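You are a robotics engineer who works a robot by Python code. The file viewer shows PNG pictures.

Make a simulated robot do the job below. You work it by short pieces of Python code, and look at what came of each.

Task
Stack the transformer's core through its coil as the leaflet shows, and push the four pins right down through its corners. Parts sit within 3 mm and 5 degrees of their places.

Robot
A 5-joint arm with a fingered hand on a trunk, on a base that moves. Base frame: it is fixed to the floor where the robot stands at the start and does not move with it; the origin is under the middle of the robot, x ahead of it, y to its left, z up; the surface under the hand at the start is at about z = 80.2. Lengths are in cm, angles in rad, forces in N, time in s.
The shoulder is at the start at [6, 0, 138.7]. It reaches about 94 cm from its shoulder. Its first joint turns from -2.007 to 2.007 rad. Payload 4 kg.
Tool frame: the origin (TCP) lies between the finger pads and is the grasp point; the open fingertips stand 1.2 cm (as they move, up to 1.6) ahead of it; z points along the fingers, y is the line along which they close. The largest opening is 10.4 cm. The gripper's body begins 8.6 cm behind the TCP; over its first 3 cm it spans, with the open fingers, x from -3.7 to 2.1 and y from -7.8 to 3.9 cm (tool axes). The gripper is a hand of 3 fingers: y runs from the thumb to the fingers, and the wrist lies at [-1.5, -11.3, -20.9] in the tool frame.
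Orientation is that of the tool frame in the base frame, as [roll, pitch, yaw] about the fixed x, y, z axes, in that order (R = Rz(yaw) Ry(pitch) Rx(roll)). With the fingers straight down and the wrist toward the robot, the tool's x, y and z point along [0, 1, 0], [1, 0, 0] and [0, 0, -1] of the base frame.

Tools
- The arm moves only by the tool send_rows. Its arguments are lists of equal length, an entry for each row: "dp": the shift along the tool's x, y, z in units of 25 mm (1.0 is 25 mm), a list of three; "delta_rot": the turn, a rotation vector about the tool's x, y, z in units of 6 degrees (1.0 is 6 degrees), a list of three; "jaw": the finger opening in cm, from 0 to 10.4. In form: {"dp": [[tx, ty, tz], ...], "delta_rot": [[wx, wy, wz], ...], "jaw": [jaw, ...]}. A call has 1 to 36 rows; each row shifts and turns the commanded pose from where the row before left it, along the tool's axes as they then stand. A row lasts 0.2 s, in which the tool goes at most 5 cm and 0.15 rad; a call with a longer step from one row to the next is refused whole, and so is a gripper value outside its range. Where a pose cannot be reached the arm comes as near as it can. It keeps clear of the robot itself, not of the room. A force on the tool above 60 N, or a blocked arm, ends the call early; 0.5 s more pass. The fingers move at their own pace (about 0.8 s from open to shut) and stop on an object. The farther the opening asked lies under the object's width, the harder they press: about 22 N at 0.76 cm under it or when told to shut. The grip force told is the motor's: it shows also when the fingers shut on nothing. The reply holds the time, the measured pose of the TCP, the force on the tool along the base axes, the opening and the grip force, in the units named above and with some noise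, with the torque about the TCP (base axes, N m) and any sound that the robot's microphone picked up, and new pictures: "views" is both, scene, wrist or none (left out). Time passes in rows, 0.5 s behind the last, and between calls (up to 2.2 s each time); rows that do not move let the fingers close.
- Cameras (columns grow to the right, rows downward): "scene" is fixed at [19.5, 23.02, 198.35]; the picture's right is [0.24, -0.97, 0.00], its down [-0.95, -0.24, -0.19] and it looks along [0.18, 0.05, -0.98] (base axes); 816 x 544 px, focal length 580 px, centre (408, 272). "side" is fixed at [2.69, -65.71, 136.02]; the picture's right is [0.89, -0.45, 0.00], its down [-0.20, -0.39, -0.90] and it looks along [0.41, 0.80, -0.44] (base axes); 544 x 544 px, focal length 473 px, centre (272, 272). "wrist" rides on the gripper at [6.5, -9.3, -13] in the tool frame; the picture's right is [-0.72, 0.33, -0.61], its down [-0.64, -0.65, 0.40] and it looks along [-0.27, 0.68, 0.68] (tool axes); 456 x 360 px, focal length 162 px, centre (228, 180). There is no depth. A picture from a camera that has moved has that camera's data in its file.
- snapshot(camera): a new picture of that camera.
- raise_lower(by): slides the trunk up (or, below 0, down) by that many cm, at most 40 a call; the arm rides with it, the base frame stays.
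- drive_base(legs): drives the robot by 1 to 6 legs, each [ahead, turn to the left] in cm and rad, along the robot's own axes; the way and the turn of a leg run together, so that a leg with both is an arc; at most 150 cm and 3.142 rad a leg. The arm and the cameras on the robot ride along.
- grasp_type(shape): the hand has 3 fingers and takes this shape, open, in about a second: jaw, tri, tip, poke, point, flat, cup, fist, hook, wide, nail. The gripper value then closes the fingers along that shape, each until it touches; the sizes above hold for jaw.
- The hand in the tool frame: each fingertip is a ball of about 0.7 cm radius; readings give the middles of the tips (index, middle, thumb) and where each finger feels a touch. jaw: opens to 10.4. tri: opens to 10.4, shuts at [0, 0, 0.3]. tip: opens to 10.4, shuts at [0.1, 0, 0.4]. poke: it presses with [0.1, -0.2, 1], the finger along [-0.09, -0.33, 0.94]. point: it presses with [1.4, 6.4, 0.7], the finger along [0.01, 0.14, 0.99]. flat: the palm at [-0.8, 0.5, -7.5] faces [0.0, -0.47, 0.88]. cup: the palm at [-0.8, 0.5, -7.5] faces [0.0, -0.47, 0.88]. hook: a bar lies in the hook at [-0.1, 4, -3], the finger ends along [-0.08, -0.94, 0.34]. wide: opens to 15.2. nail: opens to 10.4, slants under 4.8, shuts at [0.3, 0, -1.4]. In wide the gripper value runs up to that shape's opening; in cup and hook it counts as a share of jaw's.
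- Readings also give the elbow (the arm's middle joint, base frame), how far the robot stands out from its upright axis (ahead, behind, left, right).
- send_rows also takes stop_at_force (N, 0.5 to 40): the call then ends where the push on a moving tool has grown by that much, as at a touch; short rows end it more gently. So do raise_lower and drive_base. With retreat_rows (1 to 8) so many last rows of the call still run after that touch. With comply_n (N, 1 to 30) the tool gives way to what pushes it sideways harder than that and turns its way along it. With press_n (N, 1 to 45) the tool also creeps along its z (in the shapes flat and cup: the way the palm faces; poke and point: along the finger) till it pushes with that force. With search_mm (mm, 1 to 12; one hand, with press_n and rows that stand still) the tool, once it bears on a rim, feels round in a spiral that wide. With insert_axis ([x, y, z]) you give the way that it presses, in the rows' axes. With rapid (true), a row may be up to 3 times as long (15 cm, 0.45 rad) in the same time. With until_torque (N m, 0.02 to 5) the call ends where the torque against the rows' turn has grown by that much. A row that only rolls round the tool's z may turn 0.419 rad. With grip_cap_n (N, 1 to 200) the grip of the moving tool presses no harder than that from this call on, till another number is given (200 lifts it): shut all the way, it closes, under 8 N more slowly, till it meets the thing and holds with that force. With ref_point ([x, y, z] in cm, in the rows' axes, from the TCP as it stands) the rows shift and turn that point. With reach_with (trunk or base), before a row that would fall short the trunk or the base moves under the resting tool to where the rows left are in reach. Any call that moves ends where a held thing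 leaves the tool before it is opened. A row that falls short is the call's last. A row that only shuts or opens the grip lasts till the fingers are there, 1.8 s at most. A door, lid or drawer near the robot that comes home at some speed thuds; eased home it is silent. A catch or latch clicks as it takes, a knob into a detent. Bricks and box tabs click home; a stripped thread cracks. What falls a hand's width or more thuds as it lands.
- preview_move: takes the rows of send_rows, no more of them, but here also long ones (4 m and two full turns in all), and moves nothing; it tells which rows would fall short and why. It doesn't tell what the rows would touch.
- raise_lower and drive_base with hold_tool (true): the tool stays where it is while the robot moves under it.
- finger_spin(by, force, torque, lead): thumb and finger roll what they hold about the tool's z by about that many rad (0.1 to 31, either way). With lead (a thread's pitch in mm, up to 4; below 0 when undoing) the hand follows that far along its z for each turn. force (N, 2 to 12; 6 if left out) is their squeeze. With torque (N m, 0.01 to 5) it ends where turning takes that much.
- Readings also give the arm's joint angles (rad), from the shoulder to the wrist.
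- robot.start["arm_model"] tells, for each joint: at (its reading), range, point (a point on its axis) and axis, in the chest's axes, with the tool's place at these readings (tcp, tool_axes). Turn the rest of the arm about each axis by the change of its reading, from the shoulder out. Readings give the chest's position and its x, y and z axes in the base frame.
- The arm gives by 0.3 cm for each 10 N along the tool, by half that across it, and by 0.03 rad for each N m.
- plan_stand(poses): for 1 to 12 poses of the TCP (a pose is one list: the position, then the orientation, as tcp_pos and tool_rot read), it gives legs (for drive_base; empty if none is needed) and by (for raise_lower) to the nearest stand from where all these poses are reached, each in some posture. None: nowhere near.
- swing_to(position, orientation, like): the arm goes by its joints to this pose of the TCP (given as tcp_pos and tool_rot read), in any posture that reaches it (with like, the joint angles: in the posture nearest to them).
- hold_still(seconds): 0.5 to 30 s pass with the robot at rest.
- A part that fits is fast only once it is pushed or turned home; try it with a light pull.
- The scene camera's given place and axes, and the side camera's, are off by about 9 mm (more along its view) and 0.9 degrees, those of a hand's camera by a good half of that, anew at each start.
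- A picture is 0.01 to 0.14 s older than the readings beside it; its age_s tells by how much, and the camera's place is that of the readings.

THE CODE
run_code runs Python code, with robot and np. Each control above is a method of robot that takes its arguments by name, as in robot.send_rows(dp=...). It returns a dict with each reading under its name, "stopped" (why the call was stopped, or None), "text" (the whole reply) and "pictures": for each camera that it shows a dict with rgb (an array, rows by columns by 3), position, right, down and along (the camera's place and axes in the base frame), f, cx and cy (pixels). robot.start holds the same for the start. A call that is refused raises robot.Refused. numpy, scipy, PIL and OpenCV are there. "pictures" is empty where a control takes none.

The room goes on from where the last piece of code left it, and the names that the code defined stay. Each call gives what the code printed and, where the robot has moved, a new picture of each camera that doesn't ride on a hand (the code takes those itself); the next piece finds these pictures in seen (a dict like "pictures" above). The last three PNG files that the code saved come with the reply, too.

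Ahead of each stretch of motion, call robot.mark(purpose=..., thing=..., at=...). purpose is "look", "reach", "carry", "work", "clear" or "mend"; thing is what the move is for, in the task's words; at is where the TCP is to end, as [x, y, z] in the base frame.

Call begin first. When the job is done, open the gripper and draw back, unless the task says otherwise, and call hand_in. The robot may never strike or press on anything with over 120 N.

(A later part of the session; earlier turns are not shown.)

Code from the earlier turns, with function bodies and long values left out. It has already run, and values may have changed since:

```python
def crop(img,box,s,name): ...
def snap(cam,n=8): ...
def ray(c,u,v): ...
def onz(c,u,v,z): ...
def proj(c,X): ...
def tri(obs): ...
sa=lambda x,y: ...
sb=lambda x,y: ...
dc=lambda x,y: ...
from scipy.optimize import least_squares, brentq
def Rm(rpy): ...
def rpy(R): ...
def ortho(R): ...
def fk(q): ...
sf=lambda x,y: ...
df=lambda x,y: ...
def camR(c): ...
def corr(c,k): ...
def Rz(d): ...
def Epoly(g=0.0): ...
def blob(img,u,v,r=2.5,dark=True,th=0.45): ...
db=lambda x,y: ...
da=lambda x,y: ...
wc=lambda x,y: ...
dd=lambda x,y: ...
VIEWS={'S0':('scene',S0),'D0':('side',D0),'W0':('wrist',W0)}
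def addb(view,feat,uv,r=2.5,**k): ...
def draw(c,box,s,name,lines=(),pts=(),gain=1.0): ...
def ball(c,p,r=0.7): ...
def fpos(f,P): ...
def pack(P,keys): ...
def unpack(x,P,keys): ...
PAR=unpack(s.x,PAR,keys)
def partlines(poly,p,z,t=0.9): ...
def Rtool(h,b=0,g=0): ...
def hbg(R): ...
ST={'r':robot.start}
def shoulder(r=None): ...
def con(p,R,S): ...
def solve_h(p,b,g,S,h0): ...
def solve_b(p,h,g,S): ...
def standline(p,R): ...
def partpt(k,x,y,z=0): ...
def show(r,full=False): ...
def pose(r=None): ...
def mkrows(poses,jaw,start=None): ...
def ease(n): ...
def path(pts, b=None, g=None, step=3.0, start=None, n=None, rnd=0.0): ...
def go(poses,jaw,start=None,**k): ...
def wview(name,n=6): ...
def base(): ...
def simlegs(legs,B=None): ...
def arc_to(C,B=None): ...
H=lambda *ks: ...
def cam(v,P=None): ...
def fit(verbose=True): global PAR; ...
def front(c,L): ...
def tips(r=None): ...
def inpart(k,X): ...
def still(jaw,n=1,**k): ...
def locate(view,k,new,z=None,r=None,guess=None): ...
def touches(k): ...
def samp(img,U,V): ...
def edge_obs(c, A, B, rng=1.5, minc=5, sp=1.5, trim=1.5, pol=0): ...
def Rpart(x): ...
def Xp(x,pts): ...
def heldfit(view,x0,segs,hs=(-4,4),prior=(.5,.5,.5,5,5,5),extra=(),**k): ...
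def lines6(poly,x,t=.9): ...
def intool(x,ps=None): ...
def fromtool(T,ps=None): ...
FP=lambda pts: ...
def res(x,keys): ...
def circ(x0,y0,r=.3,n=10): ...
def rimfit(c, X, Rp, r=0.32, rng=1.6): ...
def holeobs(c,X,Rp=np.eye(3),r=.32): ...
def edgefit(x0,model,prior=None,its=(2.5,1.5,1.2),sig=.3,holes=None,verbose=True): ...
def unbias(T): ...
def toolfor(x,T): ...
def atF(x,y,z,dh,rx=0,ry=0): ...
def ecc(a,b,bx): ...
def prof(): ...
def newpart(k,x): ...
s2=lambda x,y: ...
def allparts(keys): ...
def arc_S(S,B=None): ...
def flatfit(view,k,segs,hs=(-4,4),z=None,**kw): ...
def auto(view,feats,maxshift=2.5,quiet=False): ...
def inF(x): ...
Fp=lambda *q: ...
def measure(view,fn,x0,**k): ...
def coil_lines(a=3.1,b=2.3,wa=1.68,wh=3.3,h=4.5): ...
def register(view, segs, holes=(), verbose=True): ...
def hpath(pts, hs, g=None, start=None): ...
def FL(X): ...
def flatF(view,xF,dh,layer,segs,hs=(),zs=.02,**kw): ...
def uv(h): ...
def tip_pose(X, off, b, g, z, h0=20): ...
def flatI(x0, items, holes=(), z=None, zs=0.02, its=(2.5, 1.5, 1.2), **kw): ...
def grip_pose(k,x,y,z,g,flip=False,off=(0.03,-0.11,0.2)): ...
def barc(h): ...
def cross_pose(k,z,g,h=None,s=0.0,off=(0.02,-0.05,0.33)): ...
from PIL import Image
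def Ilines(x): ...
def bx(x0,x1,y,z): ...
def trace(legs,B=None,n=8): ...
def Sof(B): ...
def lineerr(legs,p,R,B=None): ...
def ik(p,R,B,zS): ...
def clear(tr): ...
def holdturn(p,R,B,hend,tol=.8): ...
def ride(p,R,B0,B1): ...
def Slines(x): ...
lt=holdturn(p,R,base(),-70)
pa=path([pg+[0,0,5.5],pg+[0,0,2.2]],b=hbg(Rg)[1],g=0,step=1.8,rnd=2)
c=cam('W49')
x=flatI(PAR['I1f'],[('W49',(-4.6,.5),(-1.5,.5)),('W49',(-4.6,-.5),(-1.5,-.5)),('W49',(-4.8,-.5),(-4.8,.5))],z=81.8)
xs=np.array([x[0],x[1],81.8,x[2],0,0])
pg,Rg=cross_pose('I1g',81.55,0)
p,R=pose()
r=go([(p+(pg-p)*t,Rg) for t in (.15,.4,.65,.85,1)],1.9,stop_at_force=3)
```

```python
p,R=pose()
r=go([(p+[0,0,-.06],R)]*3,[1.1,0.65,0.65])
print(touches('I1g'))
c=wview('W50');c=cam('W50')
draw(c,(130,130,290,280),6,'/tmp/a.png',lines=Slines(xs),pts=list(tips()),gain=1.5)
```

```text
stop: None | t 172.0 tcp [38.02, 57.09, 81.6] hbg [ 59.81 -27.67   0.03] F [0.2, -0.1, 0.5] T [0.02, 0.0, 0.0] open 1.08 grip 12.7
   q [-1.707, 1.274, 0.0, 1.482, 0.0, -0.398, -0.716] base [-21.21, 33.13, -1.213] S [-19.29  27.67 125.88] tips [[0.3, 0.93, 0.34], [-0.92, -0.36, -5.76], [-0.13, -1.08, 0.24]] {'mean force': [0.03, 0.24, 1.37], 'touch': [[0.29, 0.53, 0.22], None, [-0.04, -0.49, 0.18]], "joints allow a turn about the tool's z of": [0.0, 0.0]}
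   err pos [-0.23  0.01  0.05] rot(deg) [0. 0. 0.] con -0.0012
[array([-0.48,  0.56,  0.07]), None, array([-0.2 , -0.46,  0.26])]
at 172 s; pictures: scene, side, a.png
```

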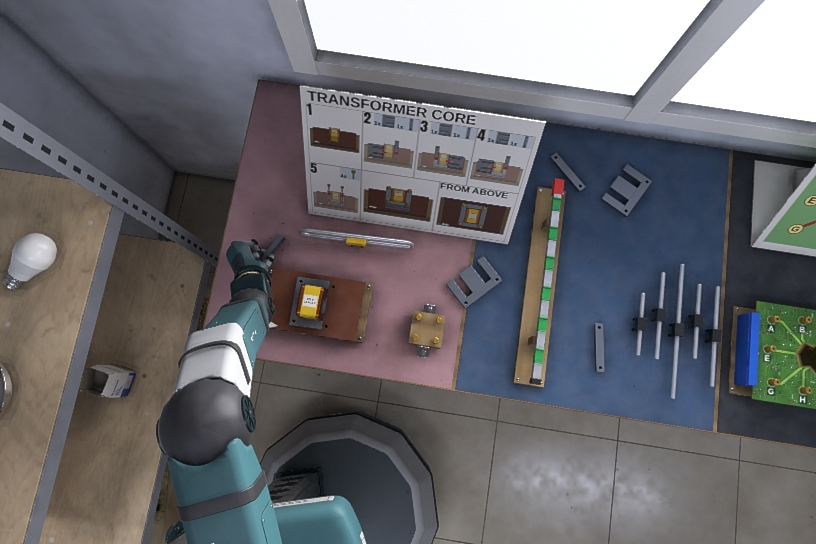

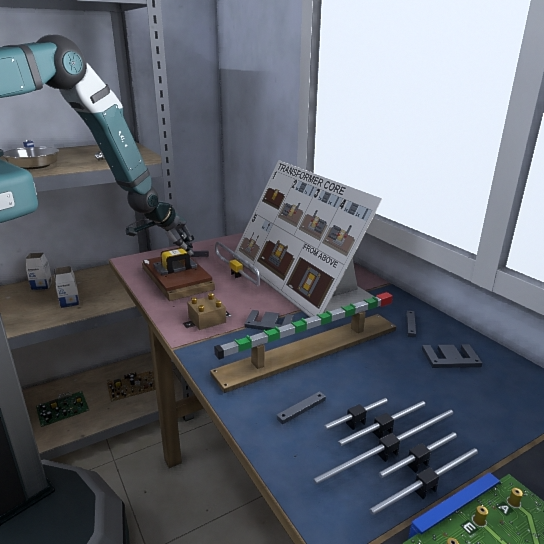

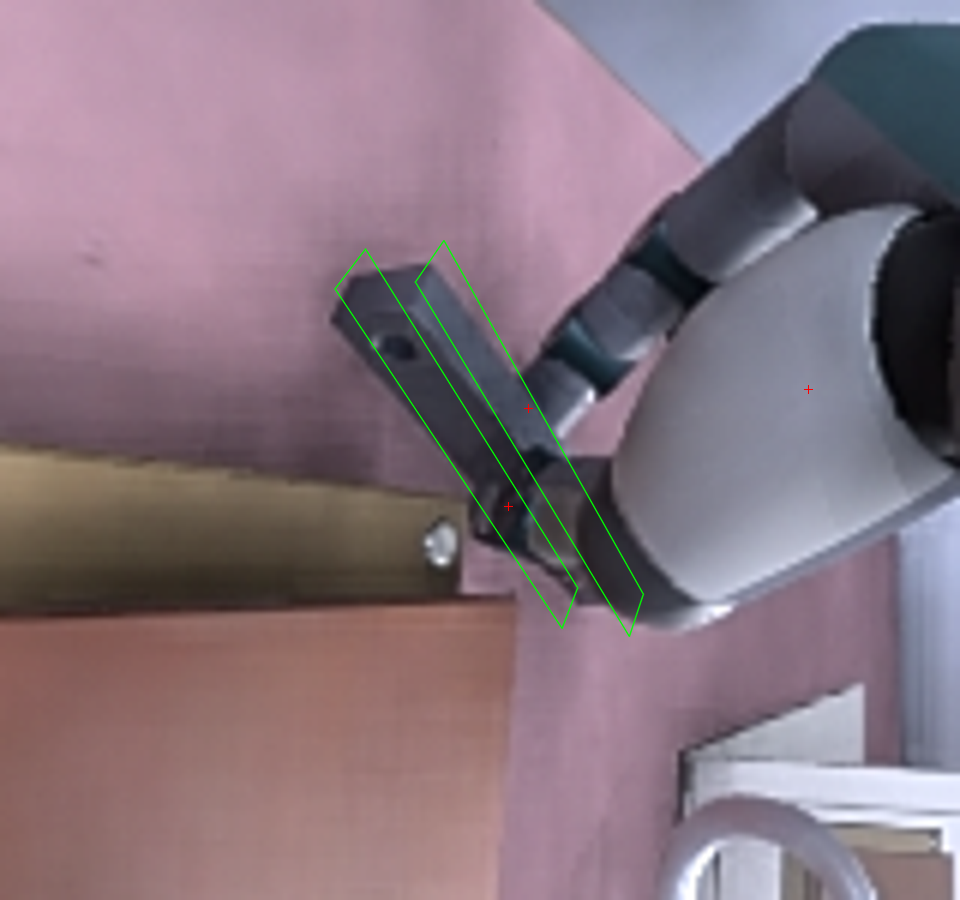

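```python
p,R=pose()
robot.mark(purpose='carry',thing='first I bar',at=[30.8,38.5,84.6])
r=go([(p+[0.05*dz,0.05*dz,dz],R) for dz in (0.15,0.5,1.0,1.6,2.2,2.5)],0.65)
c=wview('W51');c=cam('W51')
xs2=np.array([38.25,56.9,81.8,-23.5,0,0]);T=intool(xs2,VIEWS['W50'][1]['pose']);x1=fromtool(T)
segS=[((-4.6,.5),(-1.8,.5)),((-4.6,-.5),(-1.8,-.5)),((-4.8,-.5),(-4.8,.5)),((-4.6,-.5,-1.6),(-2,-.5,-1.6)),((-4.8,-.5,-1.6),(-4.8,.5,-1.6)),((-4.8,.5,0),(-4.8,.5,-1.6))]
x1=heldfit('W51',x1,segS,hs=())
draw(c,(150,140,290,260),6,'/tmp/a.png',lines=Slines(x1),pts=list(tips()),gain=1.7)
```

```text
stop: None | t 173.7 tcp [38.26, 57.28, 83.99] hbg [ 59.81 -27.67   0.03] F [-0.1, 0.1, -1.2] T [-0.04, -0.01, 0.0] open 0.92 grip 7.0
   q [-1.709, 1.21, 0.0, 1.525, 0.0, -0.379, -0.716] base [-21.21, 33.13, -1.213] S [-19.27  27.67 125.89] tips [[0.21, 0.94, 0.45], [-0.87, -0.2, -5.9], [0.16, -1.02, 0.23]] {'touch': [[0.24, 0.59, 0.32], None, [0.18, -0.39, 0.27]], "joints allow a turn about the tool's z of": [0.0, 0.0]}
   err pos [ 0.11  0.06 -0.11] rot(deg) [0. 0. 0.] con -0.0021
fit [38.479, 56.331, 84.129, -37.144, 17.062, -7.84] +- [0.27 0.19 0.27 3.45 1.71 3.08]
 seg res [0.1, -0.06, 0.09, 0.05, None, 0.36] []
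at 174 s; pictures: scene, side, a.png
```

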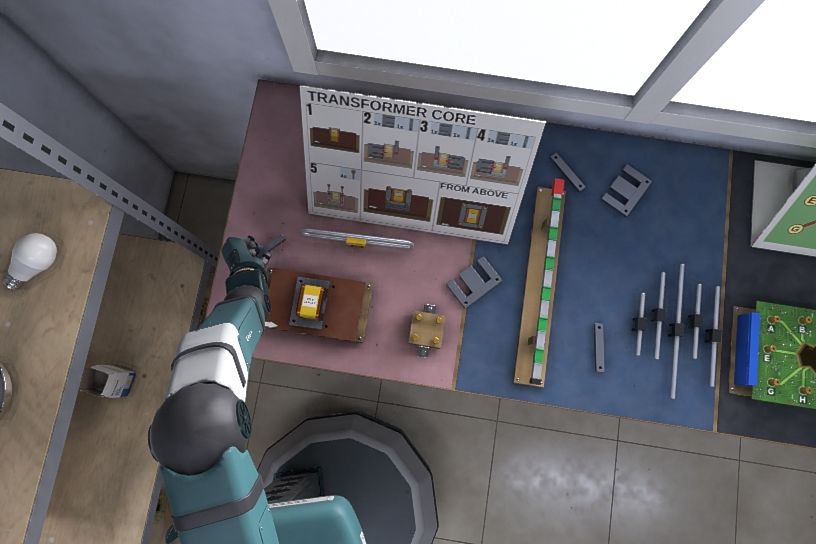

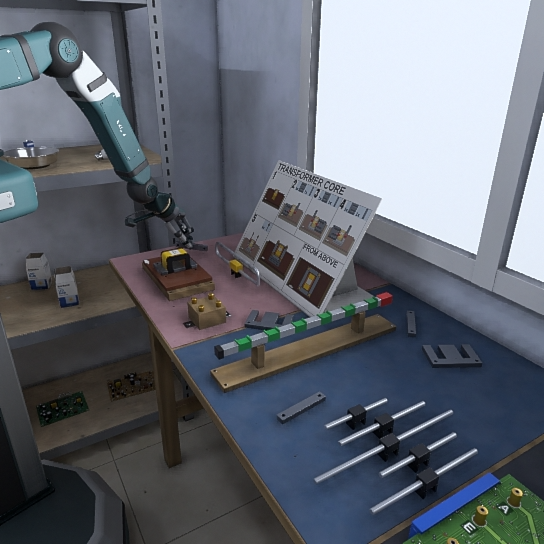

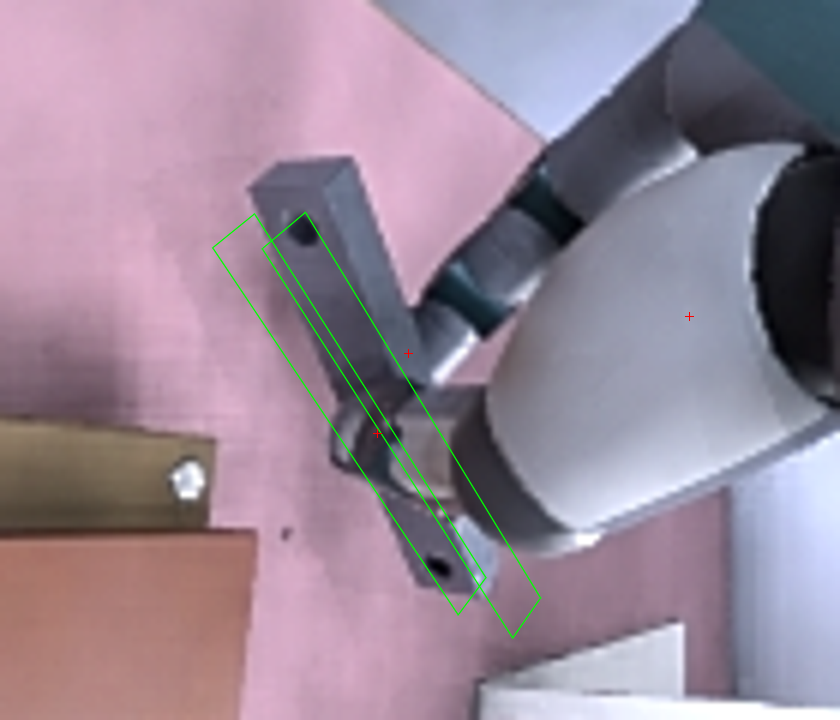

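```python
def pnp(c,box,s,obs,x0,prior=(1,1,1,20,20,30),extra=None):
    P=np.array([o[0] for o in obs],float);U=np.array([o[1] for o in obs],float)/s+box[:2]
    f=lambda x:np.r_[((proj(c,Xp(x,P))-U)/.4).ravel(),(x-x0)/np.array(prior),extra(x) if extra else []]
    o=least_squares(f,np.array(x0,float));print('pnp',o.x.round(2),'res',(proj(c,Xp(o.x,P))-U).round(1).tolist());return o.x
obs=[((-4.8,.5,0),(352,157)),((-4.8,-.5,0),(325,195)),((-4.8,-.5,-1.6),(250,190)),((-4.8,.5,-1.6),(282,162)),((-4,-.5,-.8),(302,230)),((4,-.5,-.8),(438,568))]
p,R=pose()
x1=pnp(c,(150,140,290,260),6,obs,fromtool(T))
draw(c,(150,140,290,260),6,'/tmp/a.png',lines=Slines(x1),pts=list(tips()),gain=1.7)
print([Rpart(x1).T@(p+R@np.array(t)-x1[:3]) for t in ST['r']['touch'] if t], Xp(x1,[(4.8,0,-1.6),(-4.8,0,-1.6)]))
d=snap('side');VIEWS['D51']=('side',d);draw(cam('D51'),(160,205,230,270),12,'/tmp/b.png',lines=Slines(x1),gain=1.6)
```

```text
pnp [ 38.54  57.1   84.14 -39.45   4.06   2.09] res [[0.7, 0.4], [-0.3, -0.9], [-0.4, 0.2], [0.1, 0.1], [-0.1, 0.4], [-0.0, -0.2]]
[array([-0.46,  0.49, -0.6 ]), array([-0.28, -0.46, -0.45])] [[42.27 54.18 82.37]
 [34.86 60.27 82.72]]
at 174 s; pictures: a.png, b.png
```

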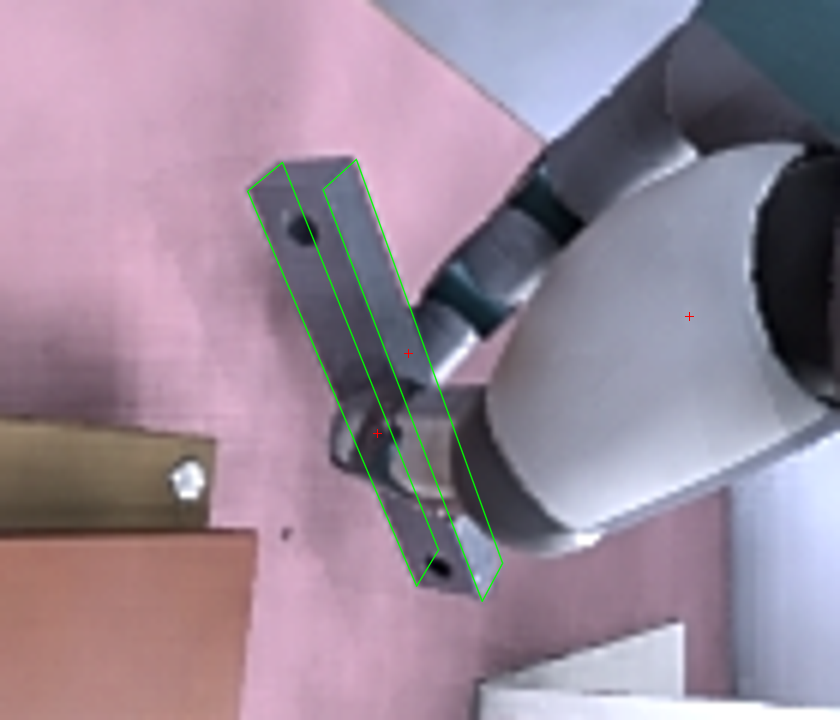

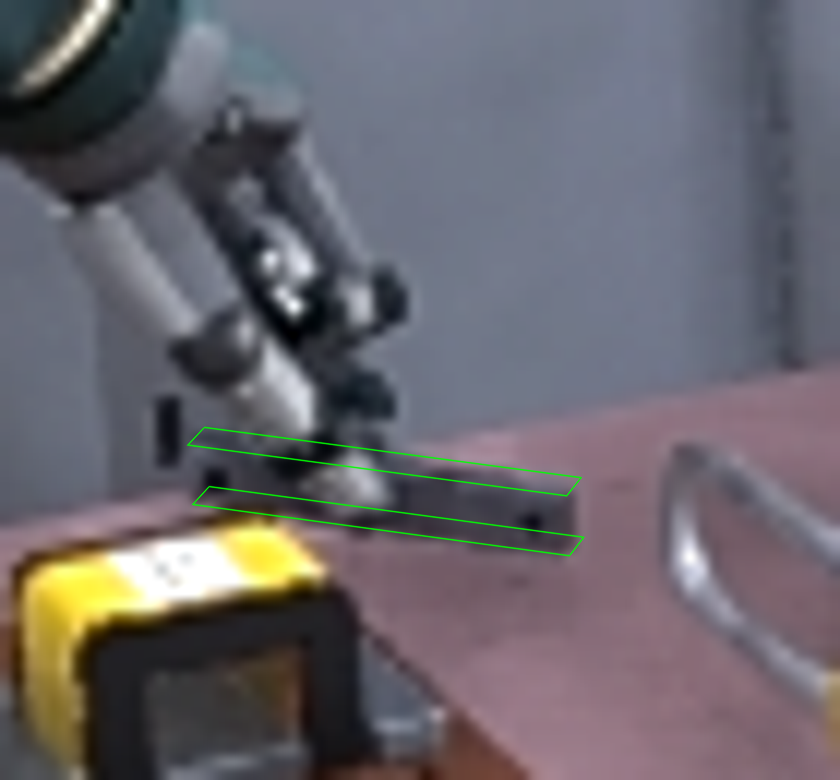

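```python
p,R=pose()
pa=path([p+[0,0.3,2.2]],step=0.8)
l=arc_S(np.array([11.0,2.0]));tr=trace([l]);print(l,tr[-1],np.array([ride(*pa[-1],base(),b_)[0] for b_ in tr]).round(1).tolist(),clear(tr))
hp=np.array([ride(*pa[-1],base(),b_)[0] for b_ in tr]);assert hp[:,0].max()<41 and hp[:,1].min()>55 and hp[:,1].max()<66
r=go(pa,0.65);assert r['stopped'] is None and r['grasp_force']>3
r=show(robot.drive_base(legs=[list(l)]))
c=wview('W52');c=cam('W52')
TS=intool(x1,VIEWS['W51'][1]['pose'])
draw(c,(150,140,290,260),6,'/tmp/a.png',lines=Slines(fromtool(TS)),pts=list(tips()),gain=1.7)
```

```text
[40.46  0.79] [  5.54   4.47 -24.34] [[38.3, 57.6, 86.2], [37.6, 58.7, 86.2], [36.8, 59.7, 86.2], [35.9, 60.7, 86.2], [34.9, 61.6, 86.2], [33.8, 62.3, 86.2], [32.7, 63.0, 86.2], [31.5, 63.5, 86.2], [30.2, 63.9, 86.2]] [10.3  18.69]
stop: None | t 174.8 tcp [38.12, 57.45, 86.25] hbg [ 59.9  -27.5   -0.13] F [1.0, -0.6, -1.2] T [0.03, 0.01, 0.01] open 0.88 grip 8.0
   q [-1.712, 1.154, 0.0, 1.56, 0.0, -0.358, -0.712] base [-21.21, 33.13, -1.213] S [-19.27  27.67 125.89] tips [[0.09, 0.98, 0.48], [-0.87, -0.2, -5.9], [0.15, -0.98, 0.18]] {'touch': [[0.07, 0.53, 0.36], None, [-0.01, -0.34, 0.26]], "joints allow a turn about the tool's z of": [0.0, 0.0]}
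   err pos [-0.14 -0.13  0.06] rot(deg) [ 0.23  0.07 -0.28] con 0.0002
stop: stopped in leg 1: the held thing left the tool; the commanded pose is now the measured one | t 178.6 tcp [30.32, 63.45, 86.34] hbg [105.23 -27.5   -0.03] F [-0.5, 0.2, 0.3] T [0.01, -0.01, 0.0] open 0.65 grip 0.1
   q [-1.714, 1.152, 0.0, 1.562, 0.0, -0.358, -0.712] base [5.94, 4.24, -0.422] S [ 11.23   1.66 125.96] tips [[0.09, 0.98, 0.48], [-0.84, -0.43, -4.75], [0.11, -1.01, 0.29]] {'heard': 'thud, thud', 'stopped in leg 1': 'the held thing left the tool; the commanded pose is now the measured one'}
at 179 s; pictures: scene, side, a.png
```

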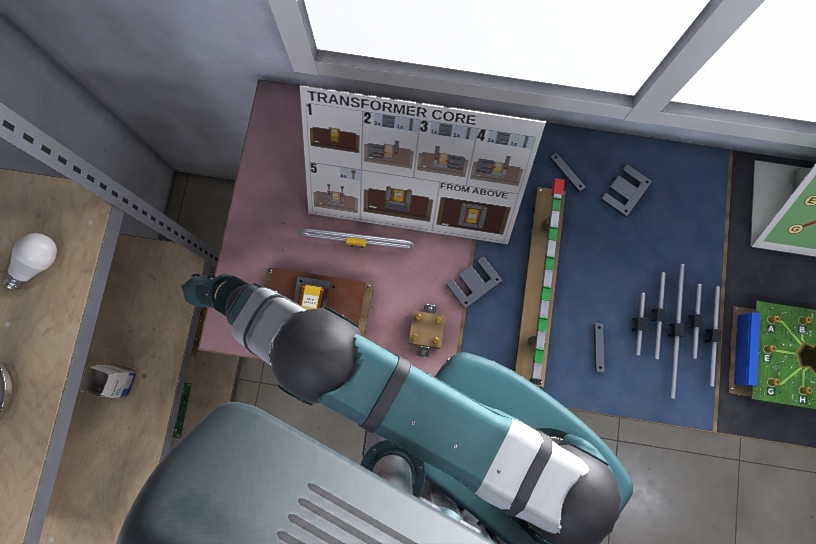

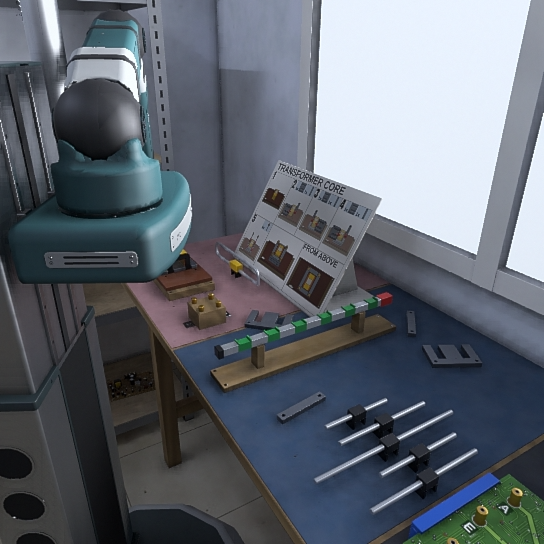

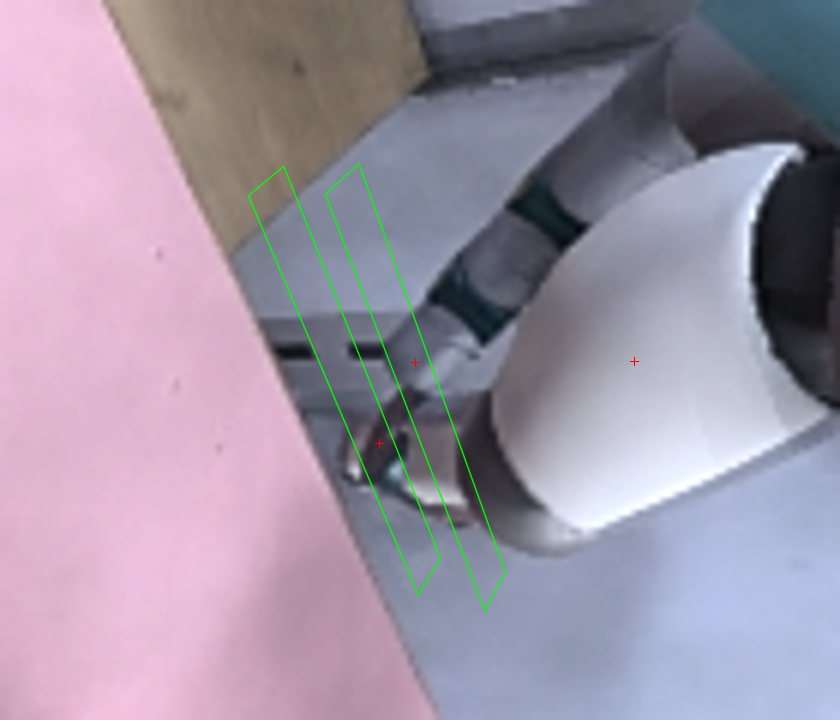

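```python
s=snap('scene');VIEWS['S52']=('scene',s);d=snap('side');VIEWS['D52']=('side',d)
draw(cam('W52'),(0,0,456,360),2.6,'/tmp/a.png',gain=1.1)
draw(cam('S52'),(100,150,400,480),3.6,'/tmp/b.png',gain=1.7)
draw(cam('D52'),(60,220,300,544),3.6,'/tmp/c.png',gain=1.9)
```

```text
at 179 s; pictures: a.png, b.png, c.png
```

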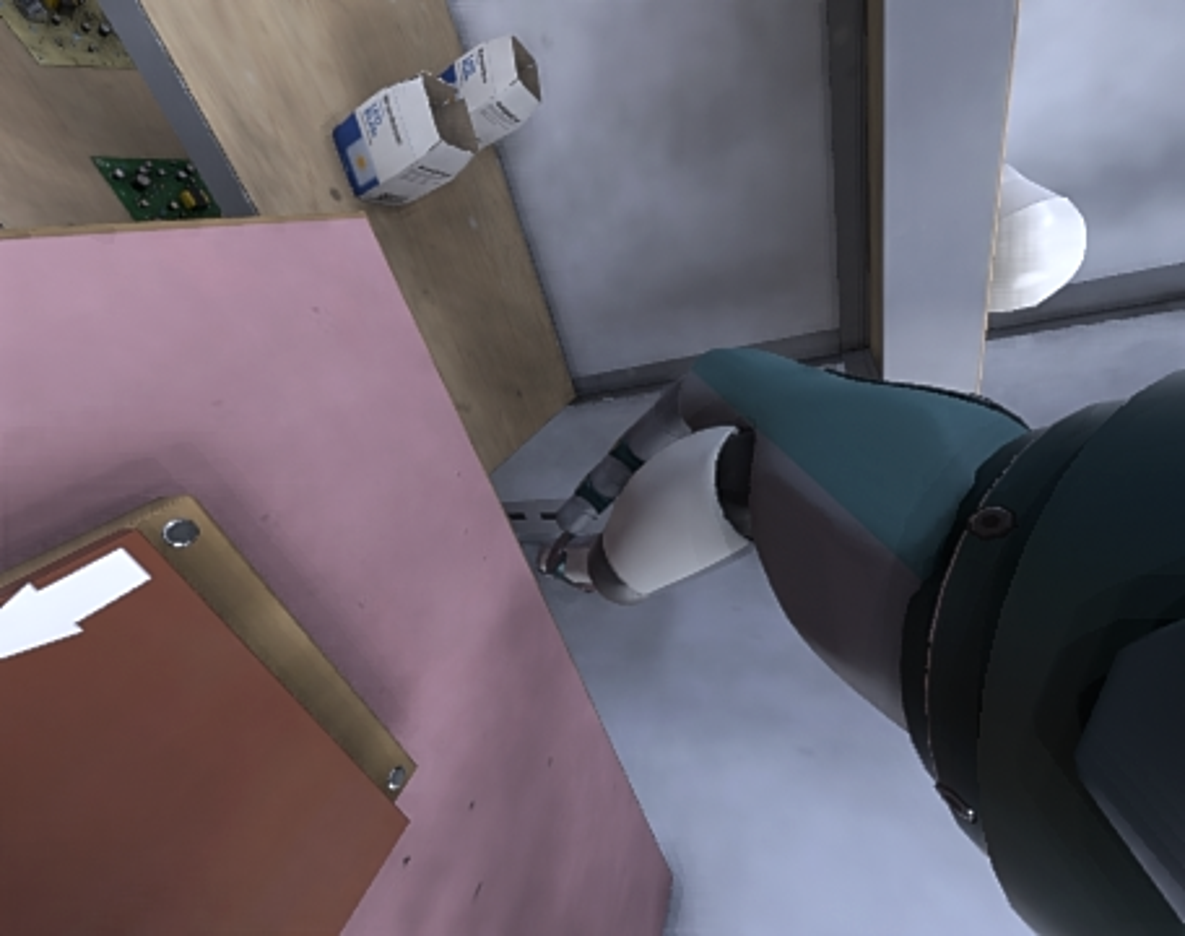

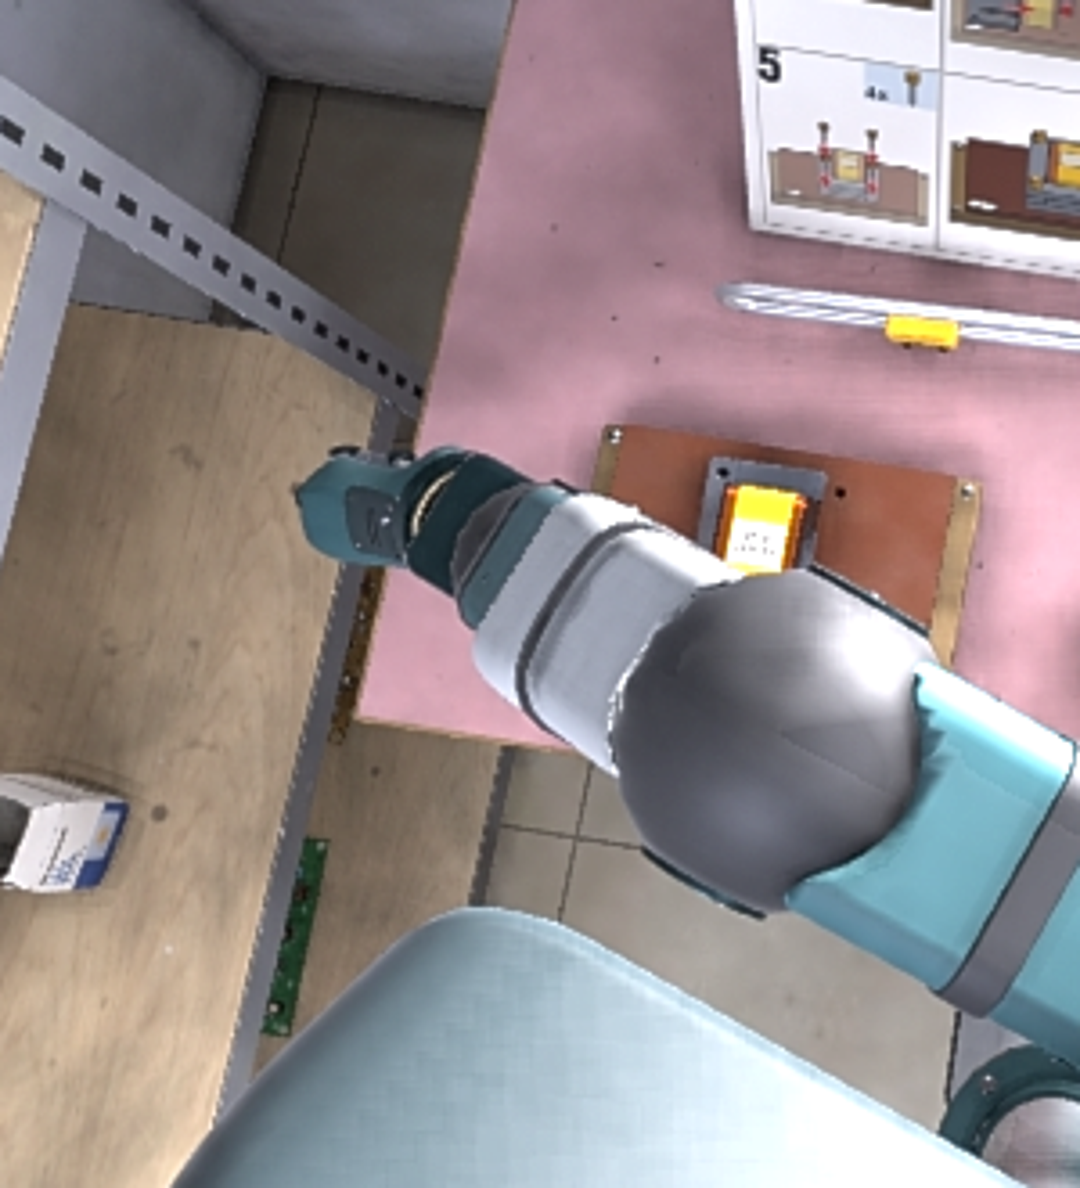

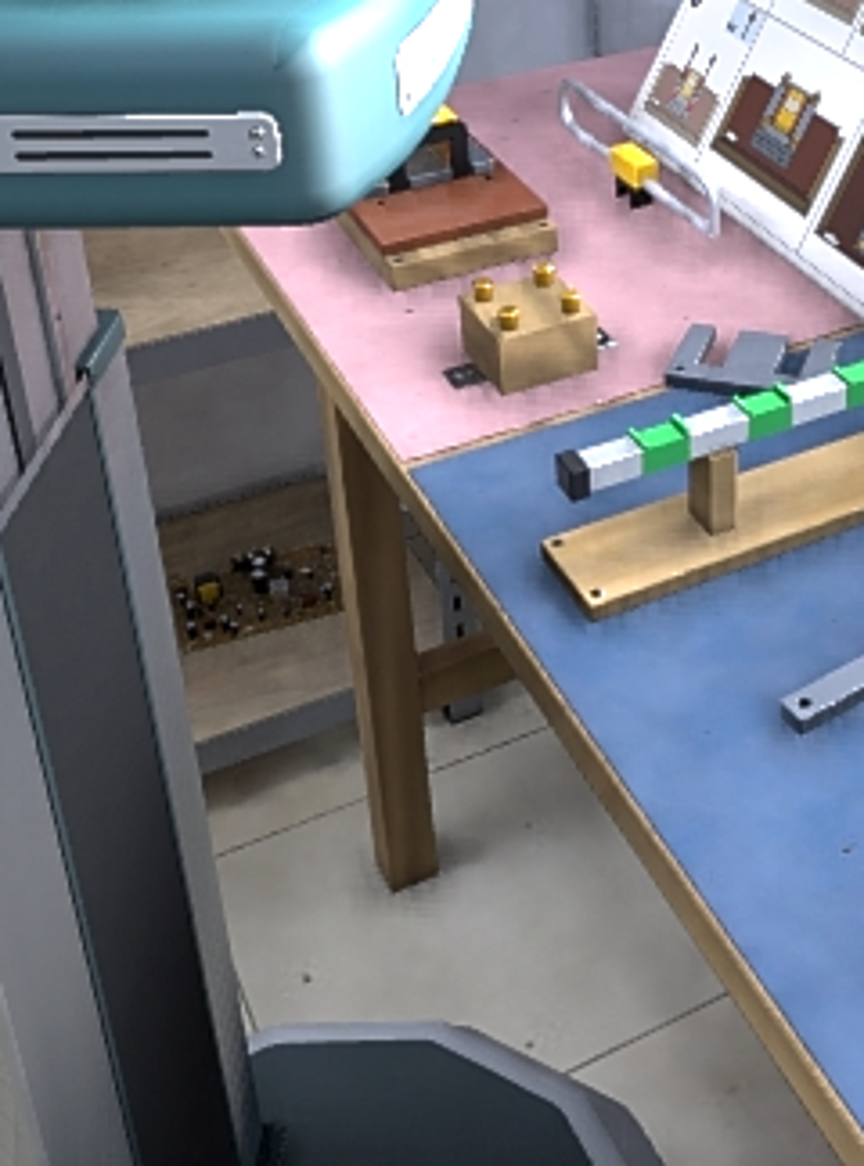

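```python
d=snap('side',24);VIEWS['D52']=('side',d);s=snap('scene',24);VIEWS['S52']=('scene',s)
box=(100,360,240,480)
a=draw(cam('D48'),box,6,None,gain=2.2);b=draw(cam('D52'),box,6,None,gain=1.9)
Image.fromarray(np.hstack([a,b])).save('/tmp/a.png')
box=(120,160,300,430)
a=draw(cam('S0'),box,4,None,gain=1.9);b=draw(cam('S52'),box,4,None,gain=1.7)
Image.fromarray(np.hstack([a,b])).save('/tmp/b.png')
c=cam('D52')
for uv_ in [(170,465),(187,419),(116,437),(150,425),(215,440)]: print(uv_,onz(c,*uv_,0))
c=cam('S52')
for uv_ in [(175,173),(230,180),(215,250),(240,360),(235,400)]: print(uv_,onz(c,*uv_,0))
print([onz(c,*u,80.2) for u in [(199,350),(259,80)]])
```

```text
(170, 465) [25.58 59.84  0.  ]
(187, 419) [37.97 79.51  0.  ]
(116, 437) [10.68 82.02  0.  ]
(150, 425) [23.85 82.68  0.  ]
(215, 440) [44.17 64.01  0.  ]
(175, 173) [ 72.12 120.97   0.  ]
(230, 180) [ 74.1  101.04   0.  ]
(215, 250) [48.26 98.87  0.  ]
(240, 360) [13.69 79.71  0.  ]
(235, 400) [ 0.63 77.64  0.  ]
[array([16.26, 65.32, 80.2 ]), array([75.78, 69.74, 80.2 ])]
at 179 s; pictures: a.png, b.png
```

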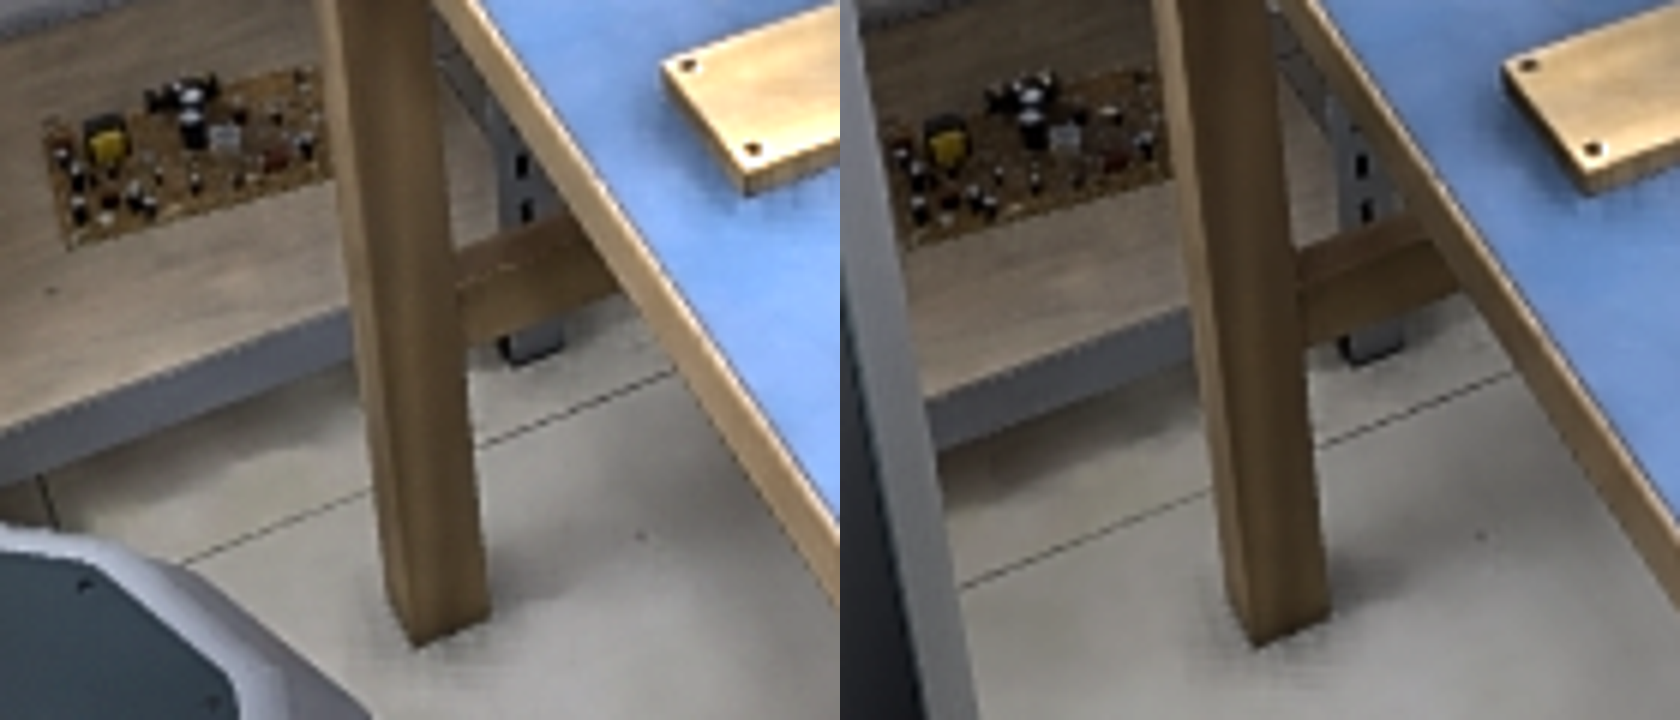

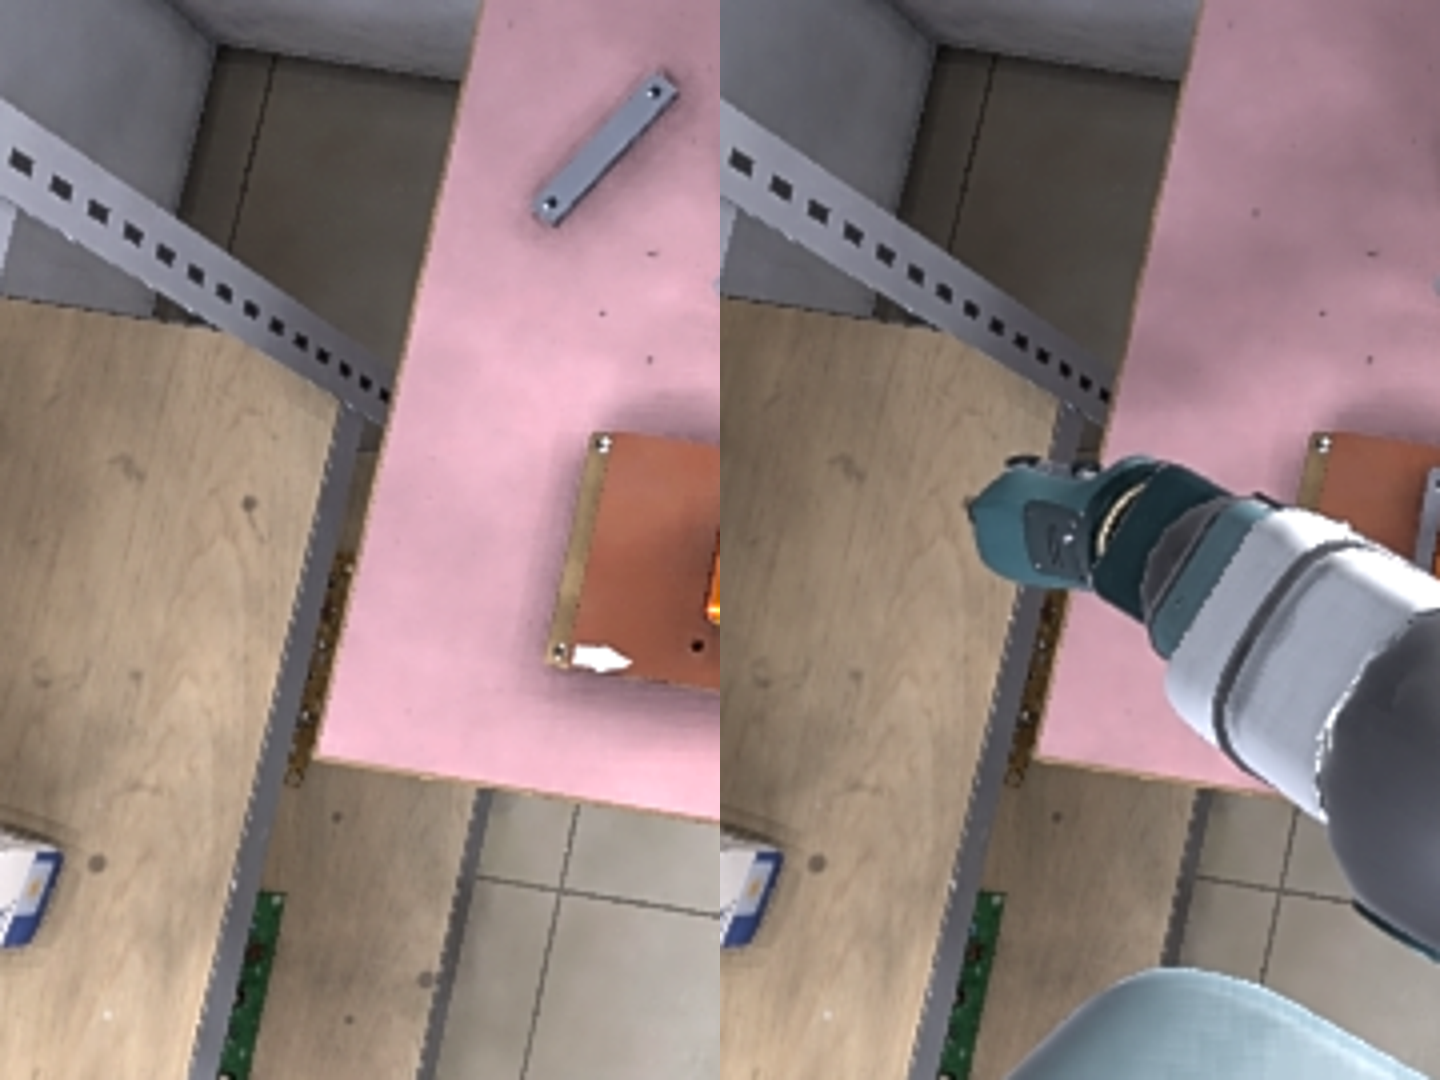

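```python
s=cam('S52')
print(PAR['I3'])
x=flatI(PAR['I3'],[('S52',(-4.6,.8),(4.6,.8)),('S52',(-4.6,-.8),(4.6,-.8)),('D52',(-4.6,.8),(4.6,.8))],holes=[('S52',-4),('S52',4),('D52',-4),('D52',4)])
# rods and rig near the lane
sc=cam('S52');sd=cam('D52')
draw(sc,(500,250,700,420),5,'/tmp/a.png',lines=Ilines(np.array([x[0],x[1],81.2,x[2],0,0]))[:1],gain=1.2)
for o in [((641,356),(327,426)),((643,293),(386,400)),((673,398),(317,480))]:
    print(tri([(sc,*o[0]),(sd,*o[1])]))
for o in [((536,381),(219,350)),((558,184),(386,297))]:
    print(tri([(sc,*o[0]),(sd,*o[1])]))
print([onz(sc,*u,81.2).round(1) for u in [(543,386),(515,383),(566,190)]])
print([ (k,VIEWS[k][1]['pose'][0].round(0).tolist()) for k in VIEWS if 'pose' in VIEWS[k][1]][12:26])
```

```text
[ 35.08 -12.86  11.32]
fit [35.08, -12.863, 11.264, -0.003] +- [0.02 0.01 0.19 0.01]
 seg res [-0.01, 0.14, -0.02] [array([-0.  ,  0.02]), array([-0.05, -0.1 ]), array([-0.04, -0.02]), array([-0.01,  0.05])]
(array([ 35.05, -20.43,  83.09]), [array([ 0.1, -0.1]), array([-0.2,  0.1])])
(array([ 47.61, -19.08,  82.42]), [array([-0.1,  0.1]), array([ 0.1, -0. ])])
(array([ 28.6 , -27.96,  82.61]), [array([ 0.3, -0.5]), array([-0.8,  0.2])])
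(array([25.32, -0.35, 87.45]), [array([-0.1,  0.3]), array([ 0.3, -0.1])])
(array([64.34,  2.65, 87.34]), [array([-0.1,  0.1]), array([ 0.1, -0. ])])
[array([25. , -3.2, 81.2]), array([24.3,  2.3, 81.2]), array([65.9, -0.4, 81.2])]
[('W13', [50.0, -15.0, 83.0]), ('W14', [50.0, -15.0, 82.0]), ('W15', [50.0, -15.0, 82.0]), ('W16', [50.0, -15.0, 83.0]), ('W17', [49.0, -14.0, 85.0]), ('W18', [37.0, 18.0, 91.0]), ('Wx', [37.0, 18.0, 91.0]), ('W19', [37.0, 18.0, 91.0]), ('W20', [39.0, 14.0, 91.0]), ('W21', [37.0, 10.0, 83.0]), ('W22', [37.0, 10.0, 82.0]), ('W23', [36.0, 10.0, 81.0]), ('W24', [36.0, 11.0, 83.0]), ('W25', [35.0, 25.0, 88.0])]
at 179 s; pictures: a.png
```

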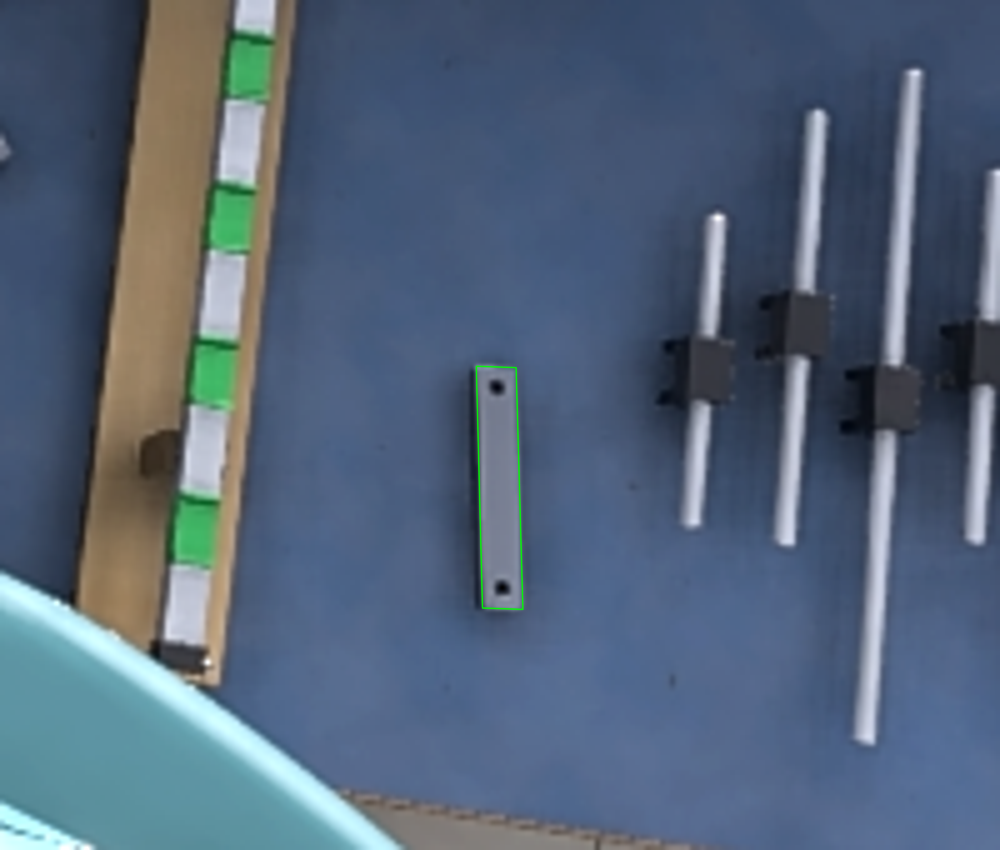

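```python
ims=[draw(cam(v),(150,130,300,260),4,None,gain=1.7) for v in ('W18','Wx','W19')]
Image.fromarray(np.hstack(ims)).save('/tmp/a.png')
for v in ('D2',): draw(cam(v),(150,200,330,340),5,'/tmp/b.png',gain=1.6)
```

```text
at 179 s; pictures: a.png, b.png
```

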